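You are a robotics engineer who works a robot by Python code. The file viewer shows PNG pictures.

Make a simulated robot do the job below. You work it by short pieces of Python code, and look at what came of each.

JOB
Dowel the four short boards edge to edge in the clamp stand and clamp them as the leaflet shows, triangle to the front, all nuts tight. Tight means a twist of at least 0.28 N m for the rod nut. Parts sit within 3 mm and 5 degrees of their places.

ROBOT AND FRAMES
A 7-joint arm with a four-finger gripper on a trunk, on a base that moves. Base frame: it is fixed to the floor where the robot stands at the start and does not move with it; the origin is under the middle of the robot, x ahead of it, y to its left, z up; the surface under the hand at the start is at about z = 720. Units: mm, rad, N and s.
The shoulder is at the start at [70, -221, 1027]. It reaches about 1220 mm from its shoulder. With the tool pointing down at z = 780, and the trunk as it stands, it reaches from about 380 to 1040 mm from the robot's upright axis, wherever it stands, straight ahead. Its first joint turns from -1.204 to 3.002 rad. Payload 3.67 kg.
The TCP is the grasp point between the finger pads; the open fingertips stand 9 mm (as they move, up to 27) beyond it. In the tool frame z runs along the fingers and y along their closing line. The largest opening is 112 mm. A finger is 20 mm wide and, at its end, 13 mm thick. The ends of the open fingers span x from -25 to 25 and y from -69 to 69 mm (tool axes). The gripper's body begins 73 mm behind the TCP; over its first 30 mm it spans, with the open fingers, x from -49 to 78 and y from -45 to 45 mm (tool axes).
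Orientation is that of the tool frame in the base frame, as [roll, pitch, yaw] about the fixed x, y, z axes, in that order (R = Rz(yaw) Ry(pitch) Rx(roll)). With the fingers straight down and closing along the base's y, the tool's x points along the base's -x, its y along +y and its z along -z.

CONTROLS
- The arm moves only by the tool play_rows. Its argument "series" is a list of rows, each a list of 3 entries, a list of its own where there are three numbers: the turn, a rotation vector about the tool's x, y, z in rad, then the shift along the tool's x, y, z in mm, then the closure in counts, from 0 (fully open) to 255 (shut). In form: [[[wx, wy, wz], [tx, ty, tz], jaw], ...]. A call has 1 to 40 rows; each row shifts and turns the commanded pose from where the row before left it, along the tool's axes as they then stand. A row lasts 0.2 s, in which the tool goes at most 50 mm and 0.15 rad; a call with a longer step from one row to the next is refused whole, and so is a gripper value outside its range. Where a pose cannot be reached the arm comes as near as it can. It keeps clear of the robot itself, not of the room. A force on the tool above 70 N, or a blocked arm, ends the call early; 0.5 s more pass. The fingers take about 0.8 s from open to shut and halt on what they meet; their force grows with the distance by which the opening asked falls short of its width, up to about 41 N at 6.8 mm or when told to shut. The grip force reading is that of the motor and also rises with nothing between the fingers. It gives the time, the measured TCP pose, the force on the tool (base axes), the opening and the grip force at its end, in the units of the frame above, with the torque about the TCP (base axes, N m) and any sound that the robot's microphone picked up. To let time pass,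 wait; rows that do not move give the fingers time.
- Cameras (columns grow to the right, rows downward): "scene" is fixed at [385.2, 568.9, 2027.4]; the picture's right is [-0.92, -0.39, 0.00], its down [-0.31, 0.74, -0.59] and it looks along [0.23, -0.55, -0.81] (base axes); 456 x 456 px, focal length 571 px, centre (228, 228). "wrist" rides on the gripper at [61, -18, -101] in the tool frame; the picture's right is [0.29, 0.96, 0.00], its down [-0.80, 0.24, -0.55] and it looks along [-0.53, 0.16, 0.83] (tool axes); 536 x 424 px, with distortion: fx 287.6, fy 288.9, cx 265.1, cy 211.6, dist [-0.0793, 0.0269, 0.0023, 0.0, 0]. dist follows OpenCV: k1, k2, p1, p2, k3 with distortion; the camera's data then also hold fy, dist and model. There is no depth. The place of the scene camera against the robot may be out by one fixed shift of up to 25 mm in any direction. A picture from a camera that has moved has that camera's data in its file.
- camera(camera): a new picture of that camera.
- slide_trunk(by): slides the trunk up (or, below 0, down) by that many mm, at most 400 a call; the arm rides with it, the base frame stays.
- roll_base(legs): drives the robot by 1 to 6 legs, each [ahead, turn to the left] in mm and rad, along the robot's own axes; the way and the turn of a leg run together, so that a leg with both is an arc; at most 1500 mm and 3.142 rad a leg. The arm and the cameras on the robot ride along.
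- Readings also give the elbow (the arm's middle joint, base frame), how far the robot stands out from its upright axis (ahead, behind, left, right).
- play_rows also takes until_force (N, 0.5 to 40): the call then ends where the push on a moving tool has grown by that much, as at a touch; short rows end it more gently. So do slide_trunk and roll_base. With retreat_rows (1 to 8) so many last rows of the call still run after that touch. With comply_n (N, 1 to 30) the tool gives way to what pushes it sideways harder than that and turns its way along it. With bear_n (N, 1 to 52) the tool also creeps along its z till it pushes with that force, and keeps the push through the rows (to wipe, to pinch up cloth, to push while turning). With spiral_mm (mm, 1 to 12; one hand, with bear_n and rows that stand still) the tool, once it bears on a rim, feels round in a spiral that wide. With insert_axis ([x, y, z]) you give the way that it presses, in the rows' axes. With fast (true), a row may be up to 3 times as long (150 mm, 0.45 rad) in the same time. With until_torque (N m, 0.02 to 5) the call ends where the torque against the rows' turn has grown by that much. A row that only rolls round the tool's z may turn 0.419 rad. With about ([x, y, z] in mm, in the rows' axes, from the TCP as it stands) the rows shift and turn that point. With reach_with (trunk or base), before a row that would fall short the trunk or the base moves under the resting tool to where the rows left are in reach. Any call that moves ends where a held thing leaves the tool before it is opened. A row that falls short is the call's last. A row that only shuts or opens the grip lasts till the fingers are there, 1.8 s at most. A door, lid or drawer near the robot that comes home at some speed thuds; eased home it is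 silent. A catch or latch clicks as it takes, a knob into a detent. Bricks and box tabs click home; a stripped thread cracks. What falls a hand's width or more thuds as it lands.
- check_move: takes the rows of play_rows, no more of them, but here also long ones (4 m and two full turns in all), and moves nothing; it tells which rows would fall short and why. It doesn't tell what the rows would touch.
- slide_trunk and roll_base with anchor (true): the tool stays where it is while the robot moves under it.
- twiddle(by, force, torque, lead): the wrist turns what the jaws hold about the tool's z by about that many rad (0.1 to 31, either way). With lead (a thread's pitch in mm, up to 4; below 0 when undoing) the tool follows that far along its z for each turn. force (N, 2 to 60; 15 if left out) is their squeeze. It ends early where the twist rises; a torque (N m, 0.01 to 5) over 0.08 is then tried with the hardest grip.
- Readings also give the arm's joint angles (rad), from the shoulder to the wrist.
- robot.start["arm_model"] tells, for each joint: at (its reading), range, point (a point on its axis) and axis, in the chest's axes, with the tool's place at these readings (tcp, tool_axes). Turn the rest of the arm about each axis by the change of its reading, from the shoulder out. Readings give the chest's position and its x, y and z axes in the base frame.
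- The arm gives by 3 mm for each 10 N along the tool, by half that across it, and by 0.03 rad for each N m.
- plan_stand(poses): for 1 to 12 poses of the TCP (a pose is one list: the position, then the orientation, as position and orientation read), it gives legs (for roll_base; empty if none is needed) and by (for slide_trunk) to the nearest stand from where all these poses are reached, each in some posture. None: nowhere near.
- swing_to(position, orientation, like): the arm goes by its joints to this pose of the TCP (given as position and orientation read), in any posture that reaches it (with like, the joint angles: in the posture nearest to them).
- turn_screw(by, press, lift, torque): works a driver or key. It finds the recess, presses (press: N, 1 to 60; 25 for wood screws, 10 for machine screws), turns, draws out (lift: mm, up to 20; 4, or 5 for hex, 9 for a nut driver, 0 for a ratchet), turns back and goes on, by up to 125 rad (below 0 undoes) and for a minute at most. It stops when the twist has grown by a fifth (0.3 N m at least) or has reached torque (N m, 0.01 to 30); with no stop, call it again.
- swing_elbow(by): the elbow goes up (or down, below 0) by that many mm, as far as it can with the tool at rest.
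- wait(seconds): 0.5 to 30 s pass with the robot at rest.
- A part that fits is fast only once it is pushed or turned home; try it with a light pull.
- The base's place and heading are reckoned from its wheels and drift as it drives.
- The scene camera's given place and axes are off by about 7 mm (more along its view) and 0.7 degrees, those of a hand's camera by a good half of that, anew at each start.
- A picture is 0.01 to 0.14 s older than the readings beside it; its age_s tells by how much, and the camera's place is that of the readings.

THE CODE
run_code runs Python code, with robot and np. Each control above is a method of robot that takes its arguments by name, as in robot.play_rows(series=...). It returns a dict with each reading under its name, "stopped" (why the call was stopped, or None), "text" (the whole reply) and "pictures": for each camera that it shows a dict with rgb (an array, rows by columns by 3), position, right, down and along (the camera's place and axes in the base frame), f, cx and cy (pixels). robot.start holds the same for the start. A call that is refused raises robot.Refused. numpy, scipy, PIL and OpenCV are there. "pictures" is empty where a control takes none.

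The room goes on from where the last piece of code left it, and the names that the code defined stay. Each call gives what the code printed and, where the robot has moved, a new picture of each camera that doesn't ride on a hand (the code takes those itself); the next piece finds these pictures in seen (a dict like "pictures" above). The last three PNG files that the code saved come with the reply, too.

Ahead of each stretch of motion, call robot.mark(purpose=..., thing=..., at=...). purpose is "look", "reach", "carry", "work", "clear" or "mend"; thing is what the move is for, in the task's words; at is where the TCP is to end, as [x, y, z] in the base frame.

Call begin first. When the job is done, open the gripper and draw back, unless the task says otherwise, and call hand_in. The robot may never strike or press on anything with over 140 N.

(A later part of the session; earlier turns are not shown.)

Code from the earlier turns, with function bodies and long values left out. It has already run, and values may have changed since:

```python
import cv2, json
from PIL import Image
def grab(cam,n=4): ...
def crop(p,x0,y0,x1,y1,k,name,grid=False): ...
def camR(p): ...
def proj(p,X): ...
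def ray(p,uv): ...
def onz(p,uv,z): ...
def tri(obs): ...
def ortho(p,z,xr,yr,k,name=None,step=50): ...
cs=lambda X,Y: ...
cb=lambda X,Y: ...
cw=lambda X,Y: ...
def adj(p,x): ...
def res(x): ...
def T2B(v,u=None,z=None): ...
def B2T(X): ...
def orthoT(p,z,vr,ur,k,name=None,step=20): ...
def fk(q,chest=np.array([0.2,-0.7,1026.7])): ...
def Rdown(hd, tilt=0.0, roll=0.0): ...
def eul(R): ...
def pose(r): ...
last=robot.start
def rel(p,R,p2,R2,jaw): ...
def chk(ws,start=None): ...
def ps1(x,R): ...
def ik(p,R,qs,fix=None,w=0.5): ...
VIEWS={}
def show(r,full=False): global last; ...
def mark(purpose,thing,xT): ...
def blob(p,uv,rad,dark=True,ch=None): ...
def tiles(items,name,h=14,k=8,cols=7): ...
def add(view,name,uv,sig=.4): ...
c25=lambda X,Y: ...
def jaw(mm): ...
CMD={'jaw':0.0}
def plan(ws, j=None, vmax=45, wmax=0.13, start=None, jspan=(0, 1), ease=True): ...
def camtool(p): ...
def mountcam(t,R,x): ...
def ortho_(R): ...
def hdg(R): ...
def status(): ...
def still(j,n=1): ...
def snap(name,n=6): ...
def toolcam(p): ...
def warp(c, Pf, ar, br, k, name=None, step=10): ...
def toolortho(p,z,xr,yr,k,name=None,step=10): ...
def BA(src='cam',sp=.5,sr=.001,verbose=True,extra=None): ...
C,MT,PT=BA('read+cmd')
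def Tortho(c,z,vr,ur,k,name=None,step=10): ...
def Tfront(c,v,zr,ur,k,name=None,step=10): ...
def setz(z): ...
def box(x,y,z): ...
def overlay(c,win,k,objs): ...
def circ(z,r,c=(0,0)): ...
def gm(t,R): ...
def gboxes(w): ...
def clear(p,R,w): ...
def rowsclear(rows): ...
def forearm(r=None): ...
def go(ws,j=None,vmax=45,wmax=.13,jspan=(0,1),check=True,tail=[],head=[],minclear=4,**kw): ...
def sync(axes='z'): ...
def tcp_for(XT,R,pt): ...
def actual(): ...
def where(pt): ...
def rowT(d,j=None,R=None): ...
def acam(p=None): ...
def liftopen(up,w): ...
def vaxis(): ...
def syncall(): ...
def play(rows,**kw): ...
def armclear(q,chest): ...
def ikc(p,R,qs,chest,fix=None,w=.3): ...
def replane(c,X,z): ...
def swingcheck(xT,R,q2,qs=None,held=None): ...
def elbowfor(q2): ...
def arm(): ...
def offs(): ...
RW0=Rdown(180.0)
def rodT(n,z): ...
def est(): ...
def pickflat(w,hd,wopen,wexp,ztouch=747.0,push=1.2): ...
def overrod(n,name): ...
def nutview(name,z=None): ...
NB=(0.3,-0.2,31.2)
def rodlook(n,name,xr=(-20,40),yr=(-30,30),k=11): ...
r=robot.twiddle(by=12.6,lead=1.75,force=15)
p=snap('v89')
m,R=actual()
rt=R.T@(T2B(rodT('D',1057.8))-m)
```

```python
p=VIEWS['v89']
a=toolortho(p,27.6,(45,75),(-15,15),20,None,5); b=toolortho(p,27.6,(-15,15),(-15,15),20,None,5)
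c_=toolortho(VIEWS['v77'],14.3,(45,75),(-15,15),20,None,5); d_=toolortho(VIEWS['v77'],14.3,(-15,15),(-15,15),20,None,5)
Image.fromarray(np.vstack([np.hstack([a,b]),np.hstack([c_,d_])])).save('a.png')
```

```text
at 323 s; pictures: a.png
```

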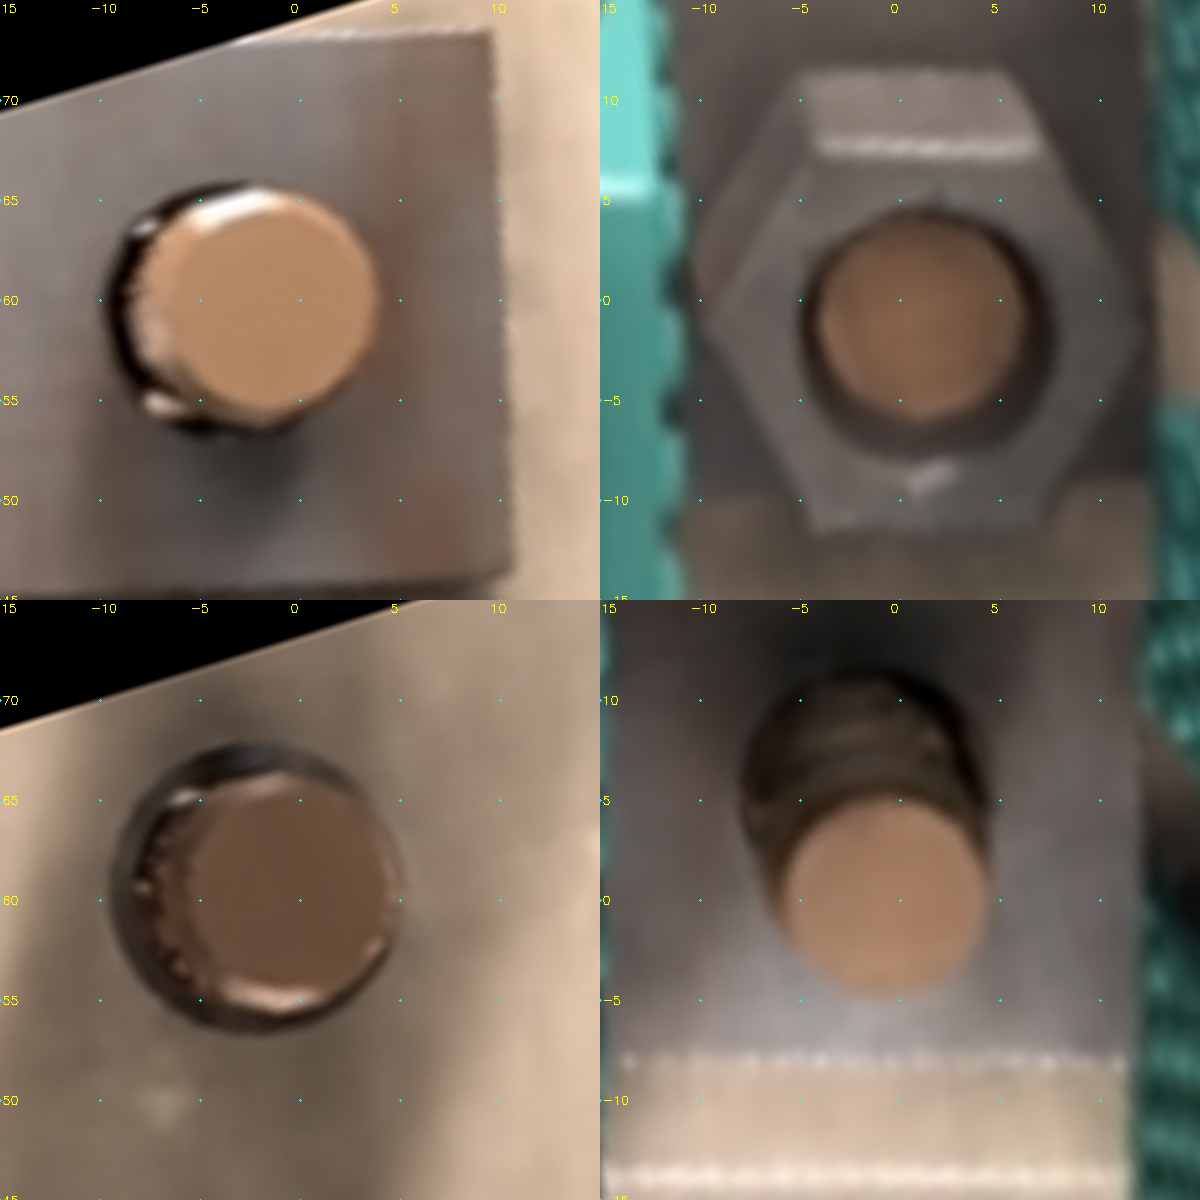

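```python
syncall(); CMD['jaw']=jaw(24.7)
r=play([[[0,0,0],[-0.5,0.7,3.0],jaw(24.7)]])
r=robot.twiddle(by=10.0,lead=1.75,force=15,torque=0.4); show(r); print(r['text']); syncall(); CMD['jaw']=jaw(r['opening'])
def nutlook(n,name):
    p=snap(name); Image.fromarray(cv2.resize(p['rgb'],None,fx=2,fy=2,interpolation=cv2.INTER_CUBIC)).save('b.png')
    m,R=actual(); rt=R.T@(T2B(rodT(n,1057.8))-m); print('rod in tool',rt, B2T(m), hdg(R)); p['rt']=rt; p['act']=(m,R)
    toolortho(p,rt[2],(-20,20),(-20,20),20,'a.png',5); return p
p=nutlook('D','v90')
```

```text
t 323.5 T [ -21.85 -130.38 1081.2 ] hd 357.48 zT [0.0064, 0.0093, -0.9999] F_T [-0.9   1.15  0.2 ] M_T [-0.006, 0.041, 0.01] open 24.7 gf 0.0 stop None
   q [2.388, 0.073, -0.972, 2.182, 1.007, -0.702, 1.848] chestz 1297.5 ["joints allow a turn about the tool's z of: [1.396, -6.283]"]
   cmd [ -21.88 -128.66 1082.39] 357.37 | cam,read,fk minus cmd: [[1.9, -0.3, -2.4], [0.0, -1.7, -1.2], [0.1, -0.3, -0.5]] mrad [[1.5, 1.1, 2.1], [0.4, -0.8, 1.8], [2.2, -0.9, 1.3]]
t 357.6 T [ -20.98 -129.06 1078.9 ] hd 324.19 zT [0.0082, 0.0096, -0.9999] F_T [-0.41  0.48 -0.4 ] M_T [-0.017, 0.015, 0.0] open 24.7 gf 0.1 stop None
   q [2.318, 0.031, -1.012, 2.183, 1.1, -0.771, 2.361] chestz 1295.9 ['mean force: [-0.07, -0.36, -0.39]', 'fingers rolled: 10.001', 'strokes: 4']
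time: 357.6
position: [612.7, -613.1, 1078.9]
orientation: [-3.129, -0.001, -1.009]
force: [-0.2, 0.6, -0.4]
mean force: [-0.07, -0.36, -0.39]
moment: [-0.01, 0.02, 0.0]
opening: 24.7
grip_force: 0.1
joint angles: [2.318, 0.031, -1.012, 2.183, 1.1, -0.771, 2.361]
elbow: [649.5, -272.4, 1638.2]
trunk travel left (down, up): [-745.0, 95.0]
robot x, y, heading: [187.4, -1.7, -0.004]
stands out: [553.0, 280.0, 300.0, 677.0]
chest position: [186.4, -0.6, 1295.9]
chest axes: [[1.0, -0.0011, -0.0001], [0.0011, 1.0, 0.0005], [0.0001, -0.0005, 1.0]]
fingers rolled: 10.001
strokes: 4
rod in tool [ 0.15  0.85 20.51] [ -21.18 -128.24 1078.32] 324.14435616788745
at 358 s; pictures: scene, b.png, a.png
```

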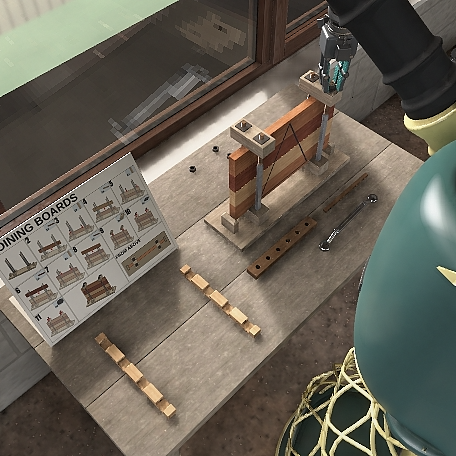

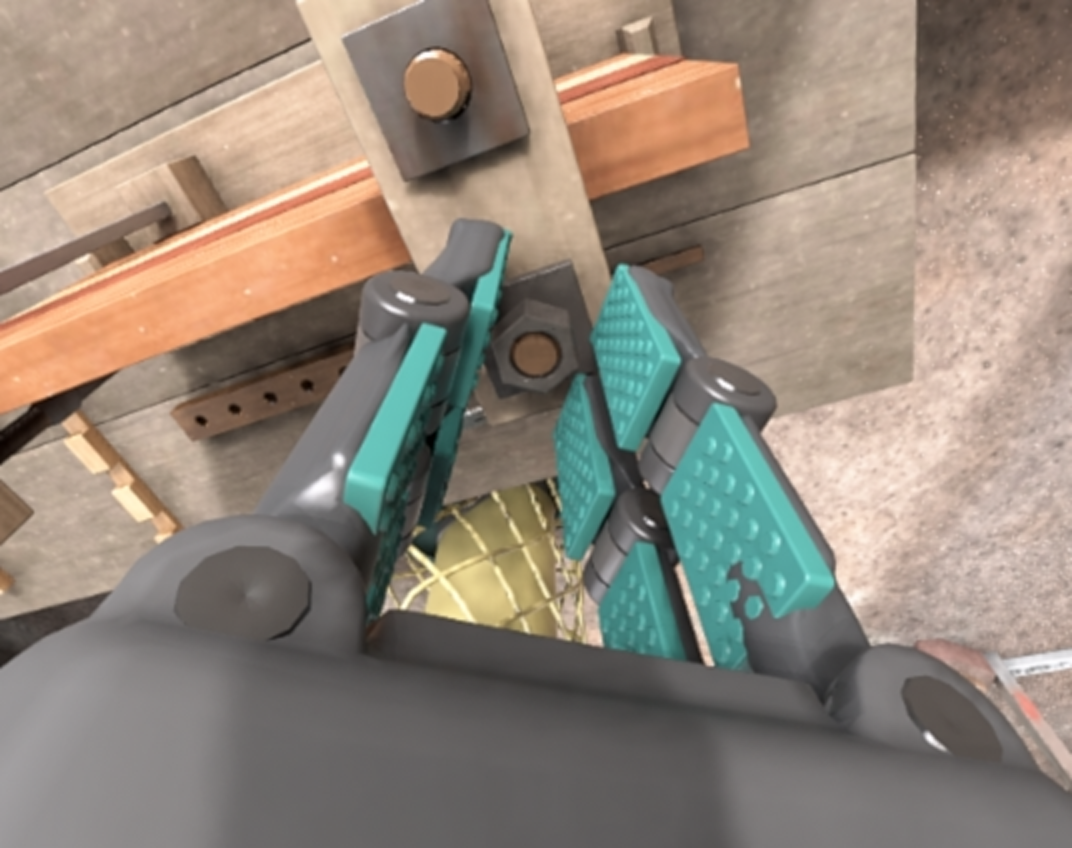

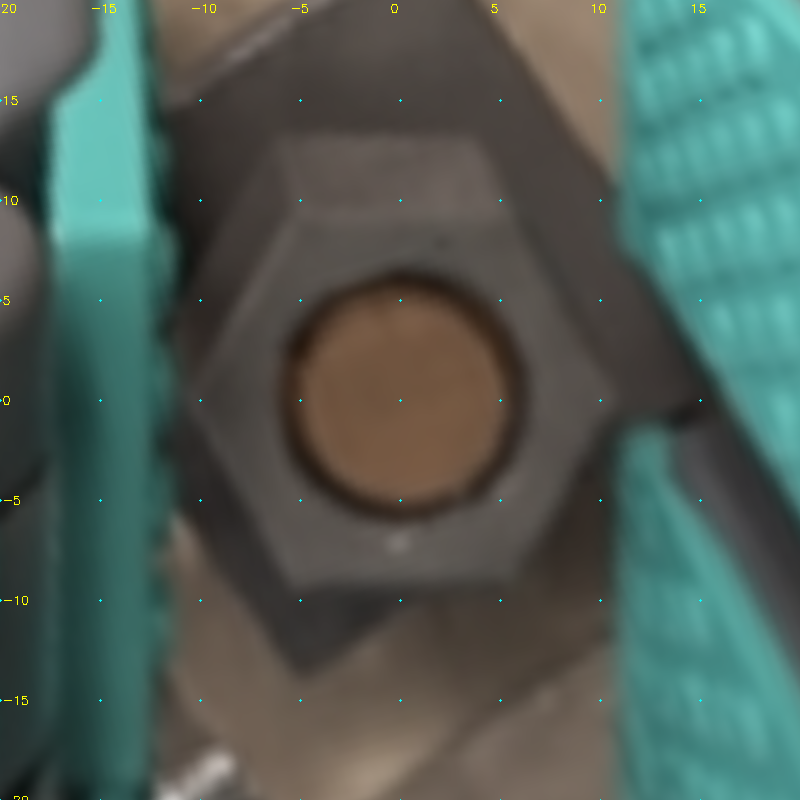

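```python
r=robot.twiddle(by=2.3,lead=1.75,force=15,torque=0.4); show(r); print(r['text']); syncall(); CMD['jaw']=jaw(r['opening'])
p=nutlook('D','v91')
```

```text
t 374.3 T [ -20.52 -129.41 1077.9 ] hd 311.93 zT [0.0129, 0.0075, -0.9999] F_T [-0.26 -0.43 -0.1 ] M_T [0.021, -0.024, 0.0] open 24.7 gf 0.0 stop None
   q [2.307, 0.023, -1.021, 2.185, 1.121, -0.782, 2.559] chestz 1296.1 ['mean force: [-0.49, -0.45, -0.07]', 'fingers rolled: 2.304', 'strokes: 2']
time: 374.3
position: [613.0, -613.6, 1077.9]
orientation: [-3.127, -0.003, -1.223]
force: [-0.4, -0.3, -0.1]
mean force: [-0.49, -0.45, -0.07]
moment: [0.01, -0.03, 0.0]
opening: 24.7
grip_force: 0.0
joint angles: [2.307, 0.023, -1.021, 2.185, 1.121, -0.782, 2.559]
elbow: [656.8, -264.3, 1631.0]
trunk travel left (down, up): [-745.0, 95.0]
robot x, y, heading: [187.4, -1.7, -0.004]
stands out: [556.0, 280.0, 300.0, 687.0]
chest position: [186.5, -0.6, 1296.1]
chest axes: [[1.0, -0.0011, -0.0001], [0.0011, 1.0, 0.0004], [0.0001, -0.0004, 1.0]]
fingers rolled: 2.304
strokes: 2
rod in tool [-0.07  1.16 20.09] [ -20.75 -128.25 1077.9 ] 311.8595461501156
at 374 s; pictures: scene, b.png, a.png
```

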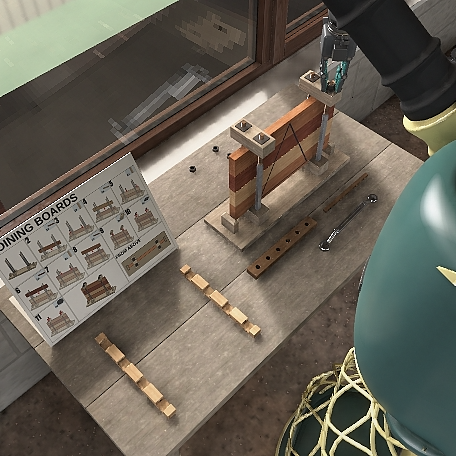

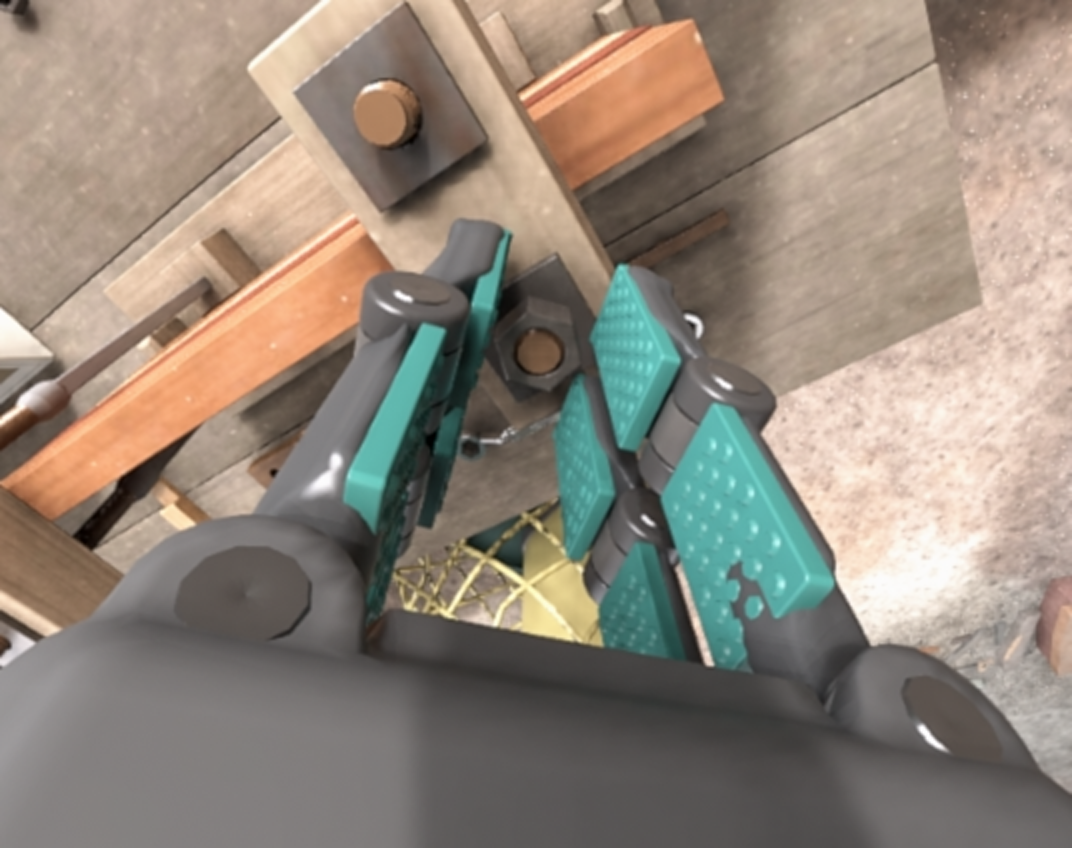

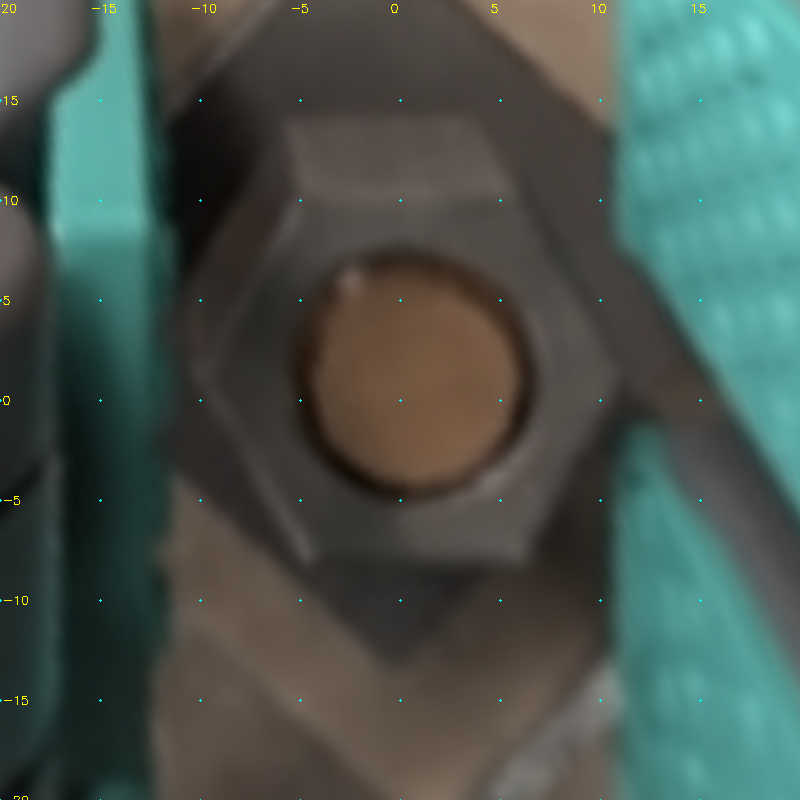

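```python
VIEWS['v89']['act']=(T2B((-21.37,-128.01,1085.4)),VIEWS['v89']['R'])
rows_=[]
for z,vr,ur in ((1057.8,(-35,52),(-145,-113)),(1047.4,(-45,62),(-149,-109))):
    ims=[]
    for k in('v89','v90','v91'):
        q=VIEWS[k]; cam=dict(mountcam(*q['act'],MT),rgb=q['rgb'])
        ims.append(Tortho(cam,z,vr,ur,11,None,5))
    rows_.append(np.hstack(ims))
Image.fromarray(rows_[0]).save('a.png'); Image.fromarray(rows_[1]).save('b.png')
```

```text
at 374 s; pictures: a.png, b.png
```

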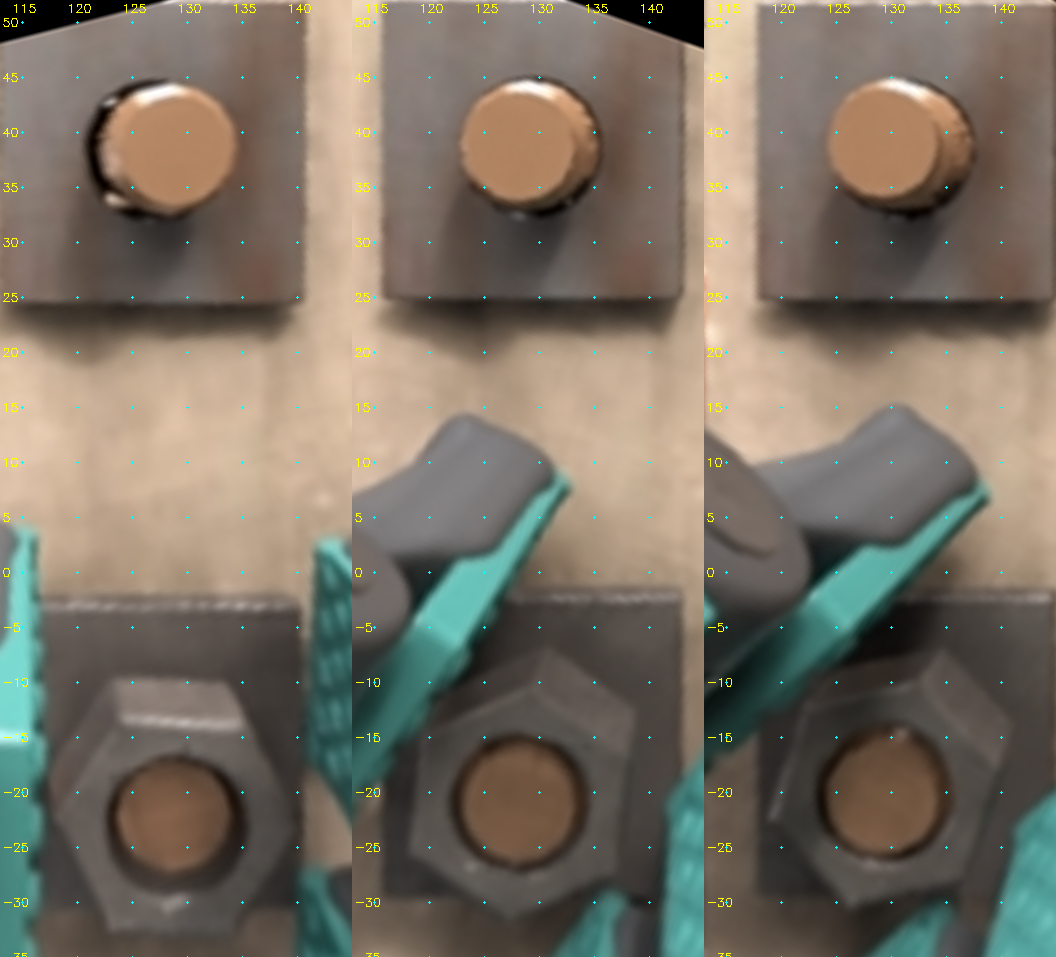

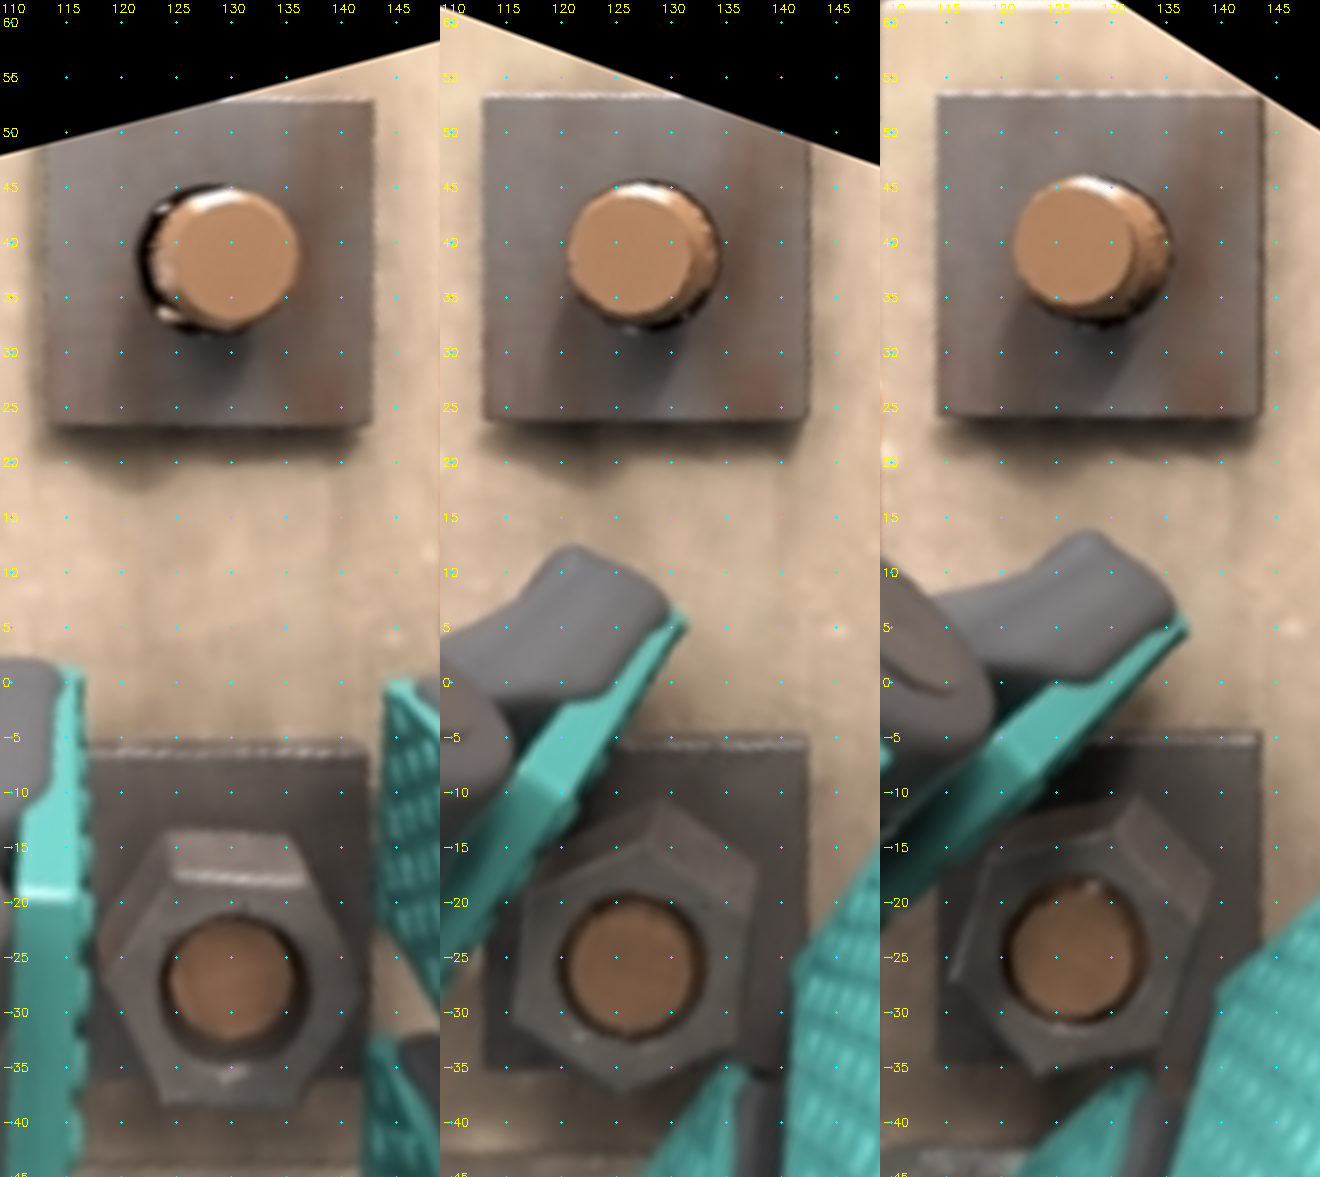

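```python
r=robot.twiddle(by=4.2,lead=1.75,force=15,torque=0.4); show(r); print(r['text']); syncall(); CMD['jaw']=jaw(r['opening'])
p=nutlook('D','v92')
ims=[]
for k in('v89','v91','v92'):
    q=VIEWS[k]; cam=dict(mountcam(*q['act'],MT),rgb=q['rgb']); ims.append(Tortho(cam,1046.4,(-45,62),(-149,-109),11,None,5))
Image.fromarray(np.hstack(ims)).save('c.png')
```

```text
t 396.9 T [ -21.76 -128.19 1078.  ] hd 71.96 zT [0.0084, 0.0141, -0.9999] F_T [-0.04  0.09  0.1 ] M_T [-0.035, 0.007, 0.02] open 24.7 gf 0.0 stop None
   q [2.632, 0.276, -0.819, 2.183, 0.49, -0.461, 0.986] chestz 1296.1 ['mean force: [-0.75, -0.45, -0.5]', 'fingers rolled: 4.206', 'strokes: 3']
time: 396.9
position: [612.3, -612.0, 1078.0]
orientation: [3.138, -0.016, 0.872]
force: [0.0, 0.1, 0.1]
mean force: [-0.75, -0.45, -0.5]
moment: [-0.03, 0.02, 0.02]
opening: 24.7
grip_force: 0.0
joint angles: [2.632, 0.276, -0.819, 2.183, 0.49, -0.461, 0.986]
elbow: [517.1, -391.2, 1715.5]
trunk travel left (down, up): [-746.0, 94.0]
robot x, y, heading: [187.4, -1.7, -0.004]
stands out: [482.0, 280.0, 300.0, 677.0]
chest position: [186.4, -0.6, 1296.1]
chest axes: [[1.0, -0.001, 0.0], [0.001, 1.0, 0.0005], [0.0, -0.0005, 1.0]]
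fingers rolled: 4.206
strokes: 3
rod in tool [-1.24  0.61 19.4 ] [ -21.78 -127.71 1077.21] 71.9567492168592
at 397 s; pictures: scene, b.png, a.png, c.png
```

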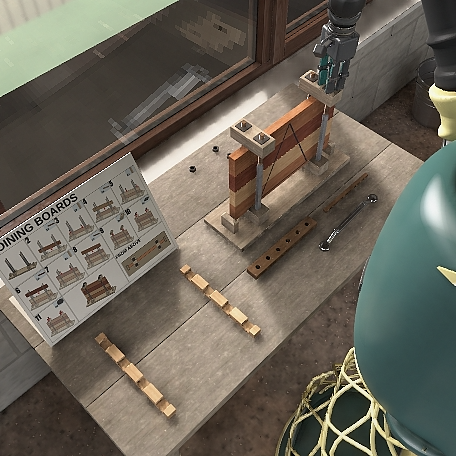

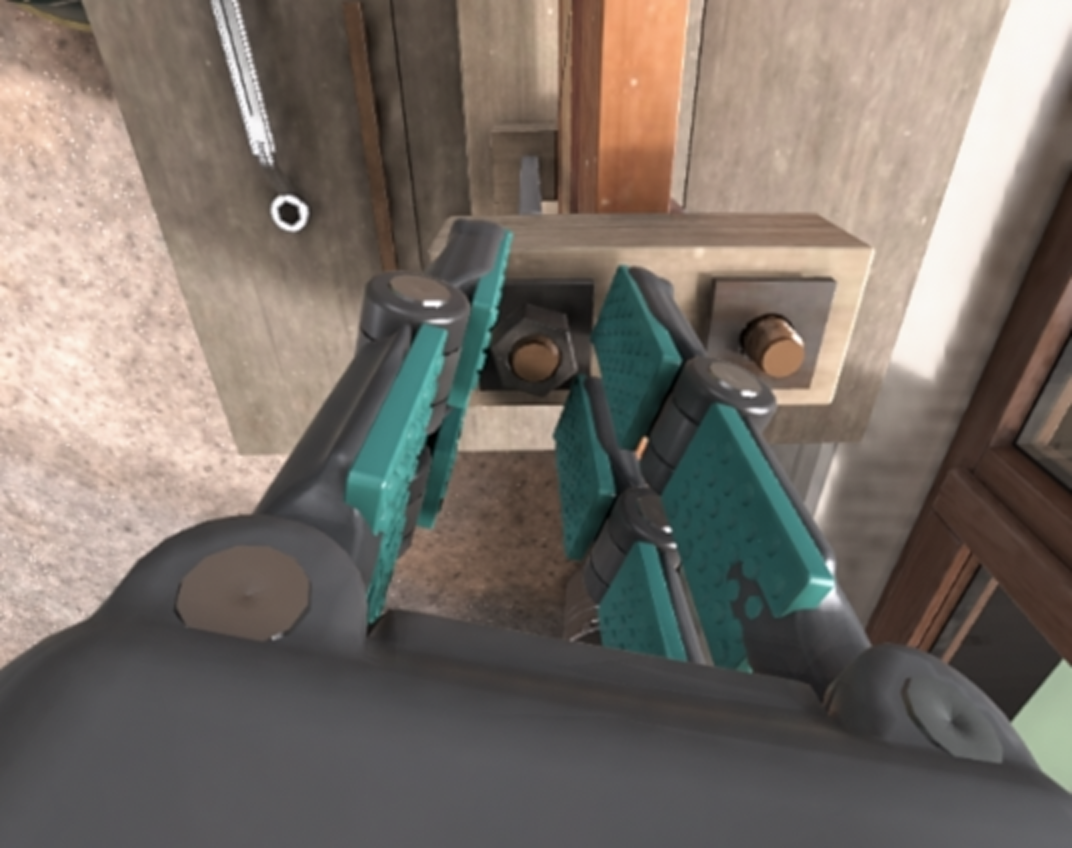

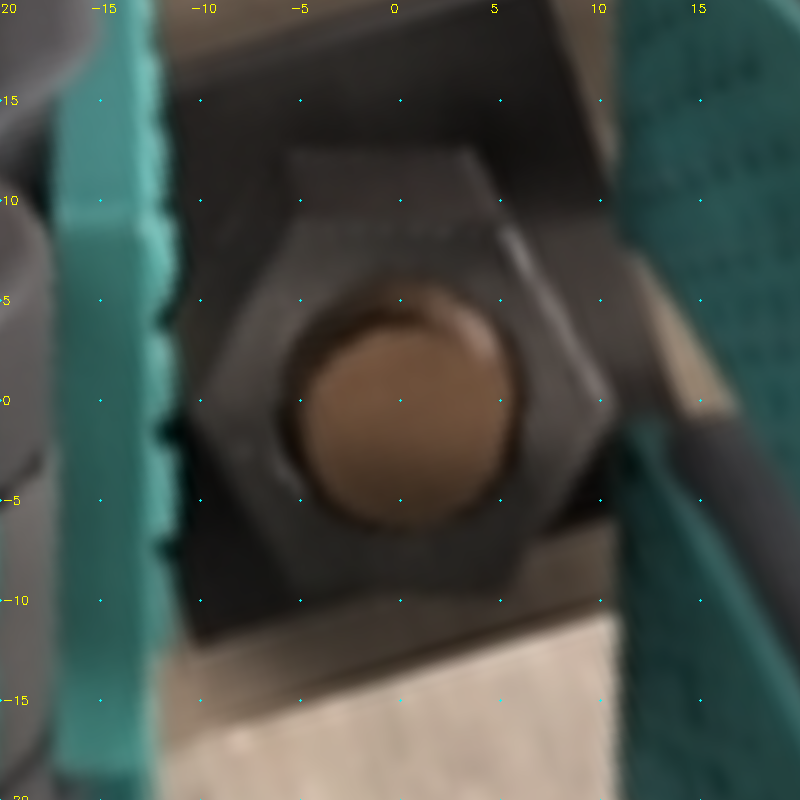

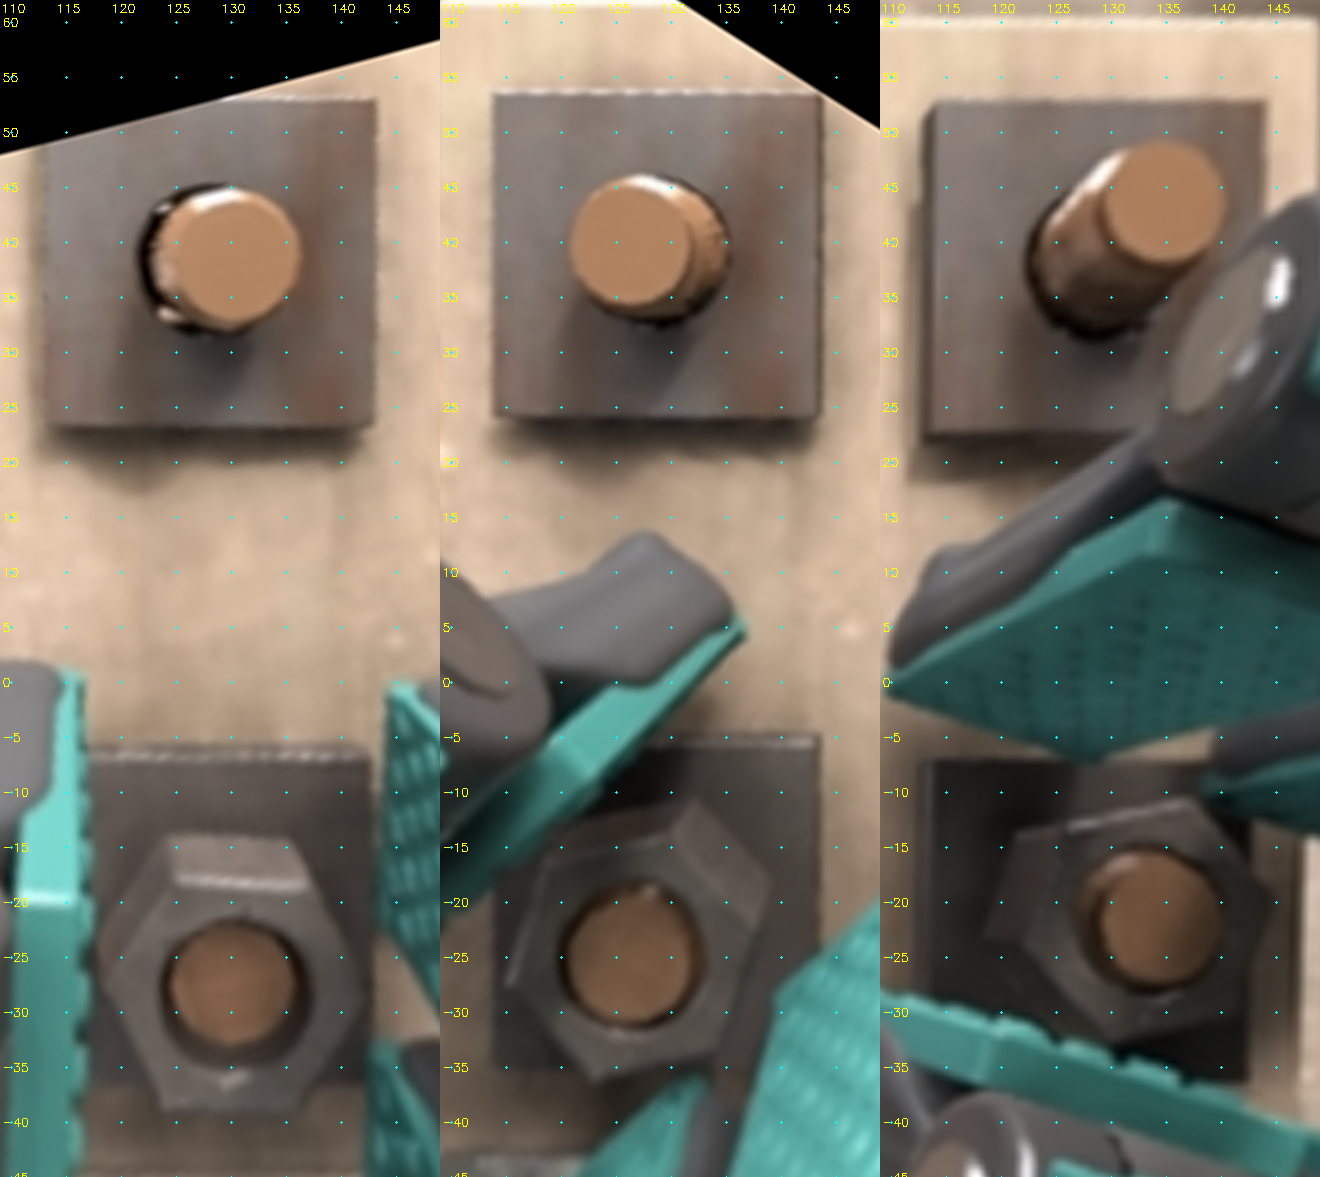

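```python
q=snap('v92b',24); q['act']=VIEWS['v92']['act']
g=(255*(q['rgb']/255.)**.55).astype(np.uint8); q2=dict(q,rgb=g)
crop(q2,225,125,315,215,12,'a.png',10); crop(q2,345,110,445,210,11,'b.png',10); crop(q2,200,90,450,220,5,'c.png',20)
```

```text
at 397 s; pictures: a.png, b.png, c.png
```

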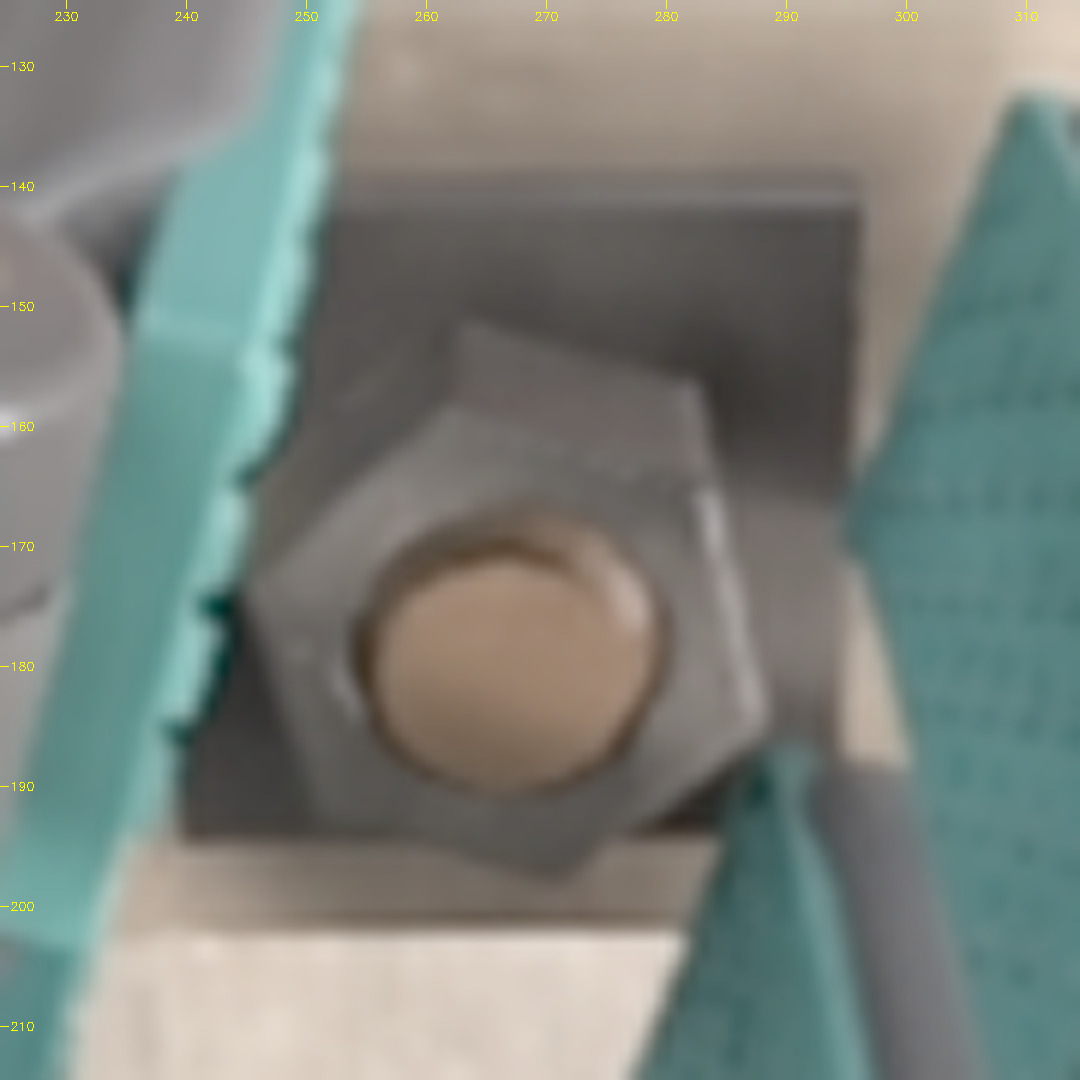

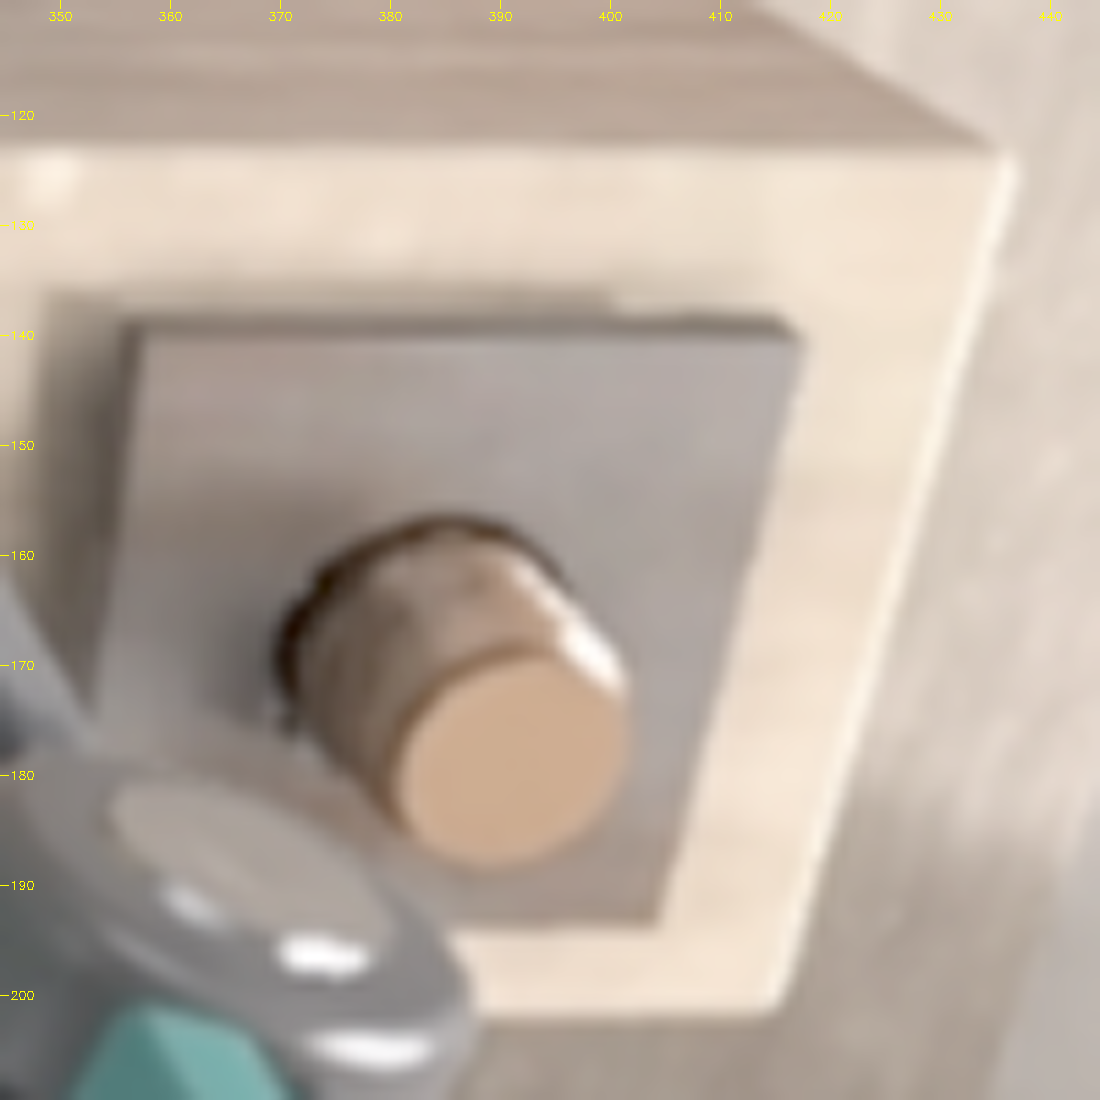

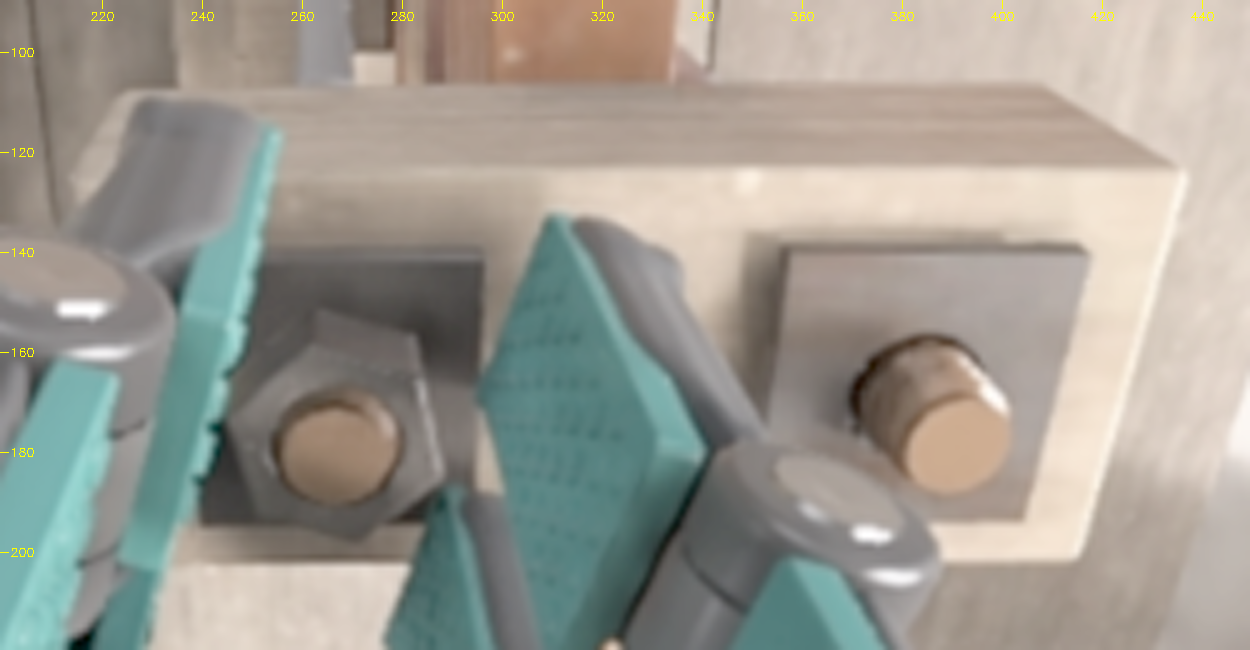

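```python
cam=dict(mountcam(*q['act'],MT),rgb=q['rgb'])
def oz(uv,z): return B2T(onz(cam,np.array(uv,float),z))
for z in (1057.8,):
    a,b=oz((266.8,181.2),z),oz((391.0,178.6),z); print('rods',a,b,np.linalg.norm(a-b))
for z in (1044.4,1045.4,1046.4,1047.4):
    c1,c2,c3=[oz(u,z) for u in((357.7,140.1),(417.8,140.7),(404.2,193.9))]
    d1,d2,d3,d4=[oz(u,z) for u in((296.3,141.75),(241.2,194.3),(282.8,194.1),(294.3,182.8))]
    n1,n2=[oz(u,z) for u in((263.25,151.0),(282.7,156.2))]
    print(z,'C sides',np.linalg.norm(c1-c2).round(2),np.linalg.norm(c2-c3).round(2),'ctr',((c1+c3)/2)[:2],'| D',d1[:2],d2[:2],d3[:2],d4[:2],'w',(d1[1]-d3[1]).round(2),'| nut bottom r',np.linalg.norm((n1-a)[:2]).round(2),np.linalg.norm((n2-a)[:2]).round(2))
    k1,k2=[oz(u,z-4) for u in((437.2,123.3),(415.4,201.8))]; print('     caul',k1,k2,np.linalg.norm(k1-k2))
for z in (1055,1056,1057):
    P=np.array([oz(u,z) for u in((262.2,158.0),(283.8,165.3),(288.5,185.2),(271.3,198.0),(244.75,173.8))]); print(z,np.linalg.norm((P-a)[:,:2],axis=1).round(2))
```

```text
rods [ -21.72 -128.87 1057.8 ] [  37.96 -128.83 1057.8 ] 59.683340768064625
1044.4 C sides 30.53 30.35 ctr [  38.72 -129.73] | D [  -6.82 -114.56] [ -35.72 -143.2 ] [ -13.2  -143.72] [  -7.17 -137.03] w 29.15 | nut bottom r 10.04 10.81
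     caul [  63.95 -107.33 1040.4 ] [  64.25 -152.94 1040.4 ] 45.612948736133866
1045.4 C sides 30.31 30.13 ctr [  38.27 -129.26] | D [  -6.94 -114.21] [ -35.62 -142.64] [ -13.27 -143.15] [  -7.28 -136.51] w 28.94 | nut bottom r 10.42 11.03
     caul [  63.34 -107.03 1041.4 ] [  63.64 -152.32 1041.4 ] 45.286085499828474
1046.4 C sides 30.08 29.9 ctr [  37.83 -128.8 ] | D [  -7.05 -113.86] [ -35.52 -142.07] [ -13.33 -142.58] [  -7.38 -135.99] w 28.72 | nut bottom r 10.8 11.26
     caul [  62.72 -106.74 1042.4 ] [  63.02 -151.7  1042.4 ] 44.959222263522975
1047.4 C sides 29.86 29.68 ctr [  37.38 -128.33] | D [  -7.16 -113.5 ] [ -35.42 -141.5 ] [ -13.4  -142.01] [  -7.49 -135.47] w 28.51 | nut bottom r 11.18 11.5
     caul [  62.11 -106.45 1043.4 ] [  62.4  -151.08 1043.4 ] 44.63235902721751
1055 [10.8  10.58 11.29 11.1  10.83]
1056 [11.2  10.81 11.03 10.52 10.89]
1057 [11.61 11.06 10.8   9.94 10.96]
at 397 s; pictures: none, as the robot has not moved
```

```python
r=robot.twiddle(by=2.0,lead=1.75,force=15,torque=0.4); show(r); print(r['text']); syncall(); CMD['jaw']=jaw(r['opening'])
p=nutlook('D','v93')
ims=[]
for k in('v89','v91','v93'):
    q=VIEWS[k]; cam=dict(mountcam(*q['act'],MT),rgb=q['rgb']); ims.append(Tortho(cam,1046.4,(-45,62),(-149,-109),11,None,5))
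Image.fromarray(np.hstack(ims)).save('c.png')
```

```text
t 403.9 T [ -21.04 -129.73 1078.8 ] hd 317.77 zT [0.0096, 0.015, -0.9998] F_T [-0.24 -0.21 -0.7 ] M_T [0.021, -0.024, -0.01] open 24.7 gf 0.0 stop None
   q [2.316, 0.035, -1.014, 2.182, 1.107, -0.777, 2.464] chestz 1297.6 ['mean force: [-0.16, -0.32, -0.48]', 'fingers rolled: 2.007', 'strokes: 2']
time: 403.9
position: [612.4, -613.7, 1078.8]
orientation: [-3.124, 0.003, -1.121]
force: [-0.3, -0.1, -0.7]
mean force: [-0.16, -0.32, -0.48]
moment: [0.01, -0.03, -0.01]
opening: 24.7
grip_force: 0.0
joint angles: [2.316, 0.035, -1.014, 2.182, 1.107, -0.777, 2.464]
elbow: [649.9, -275.1, 1636.3]
trunk travel left (down, up): [-746.0, 94.0]
robot x, y, heading: [187.4, -1.7, -0.004]
stands out: [553.0, 280.0, 300.0, 684.0]
chest position: [187.1, -1.5, 1297.6]
chest axes: [[1.0, -0.0011, -0.0001], [0.0011, 1.0, 0.0004], [0.0001, -0.0004, 1.0]]
fingers rolled: 2.007
strokes: 2
rod in tool [-0.26  0.01 20.31] [ -21.41 -129.31 1078.11] 317.6990729626367
at 404 s; pictures: scene, b.png, a.png, c.png
```

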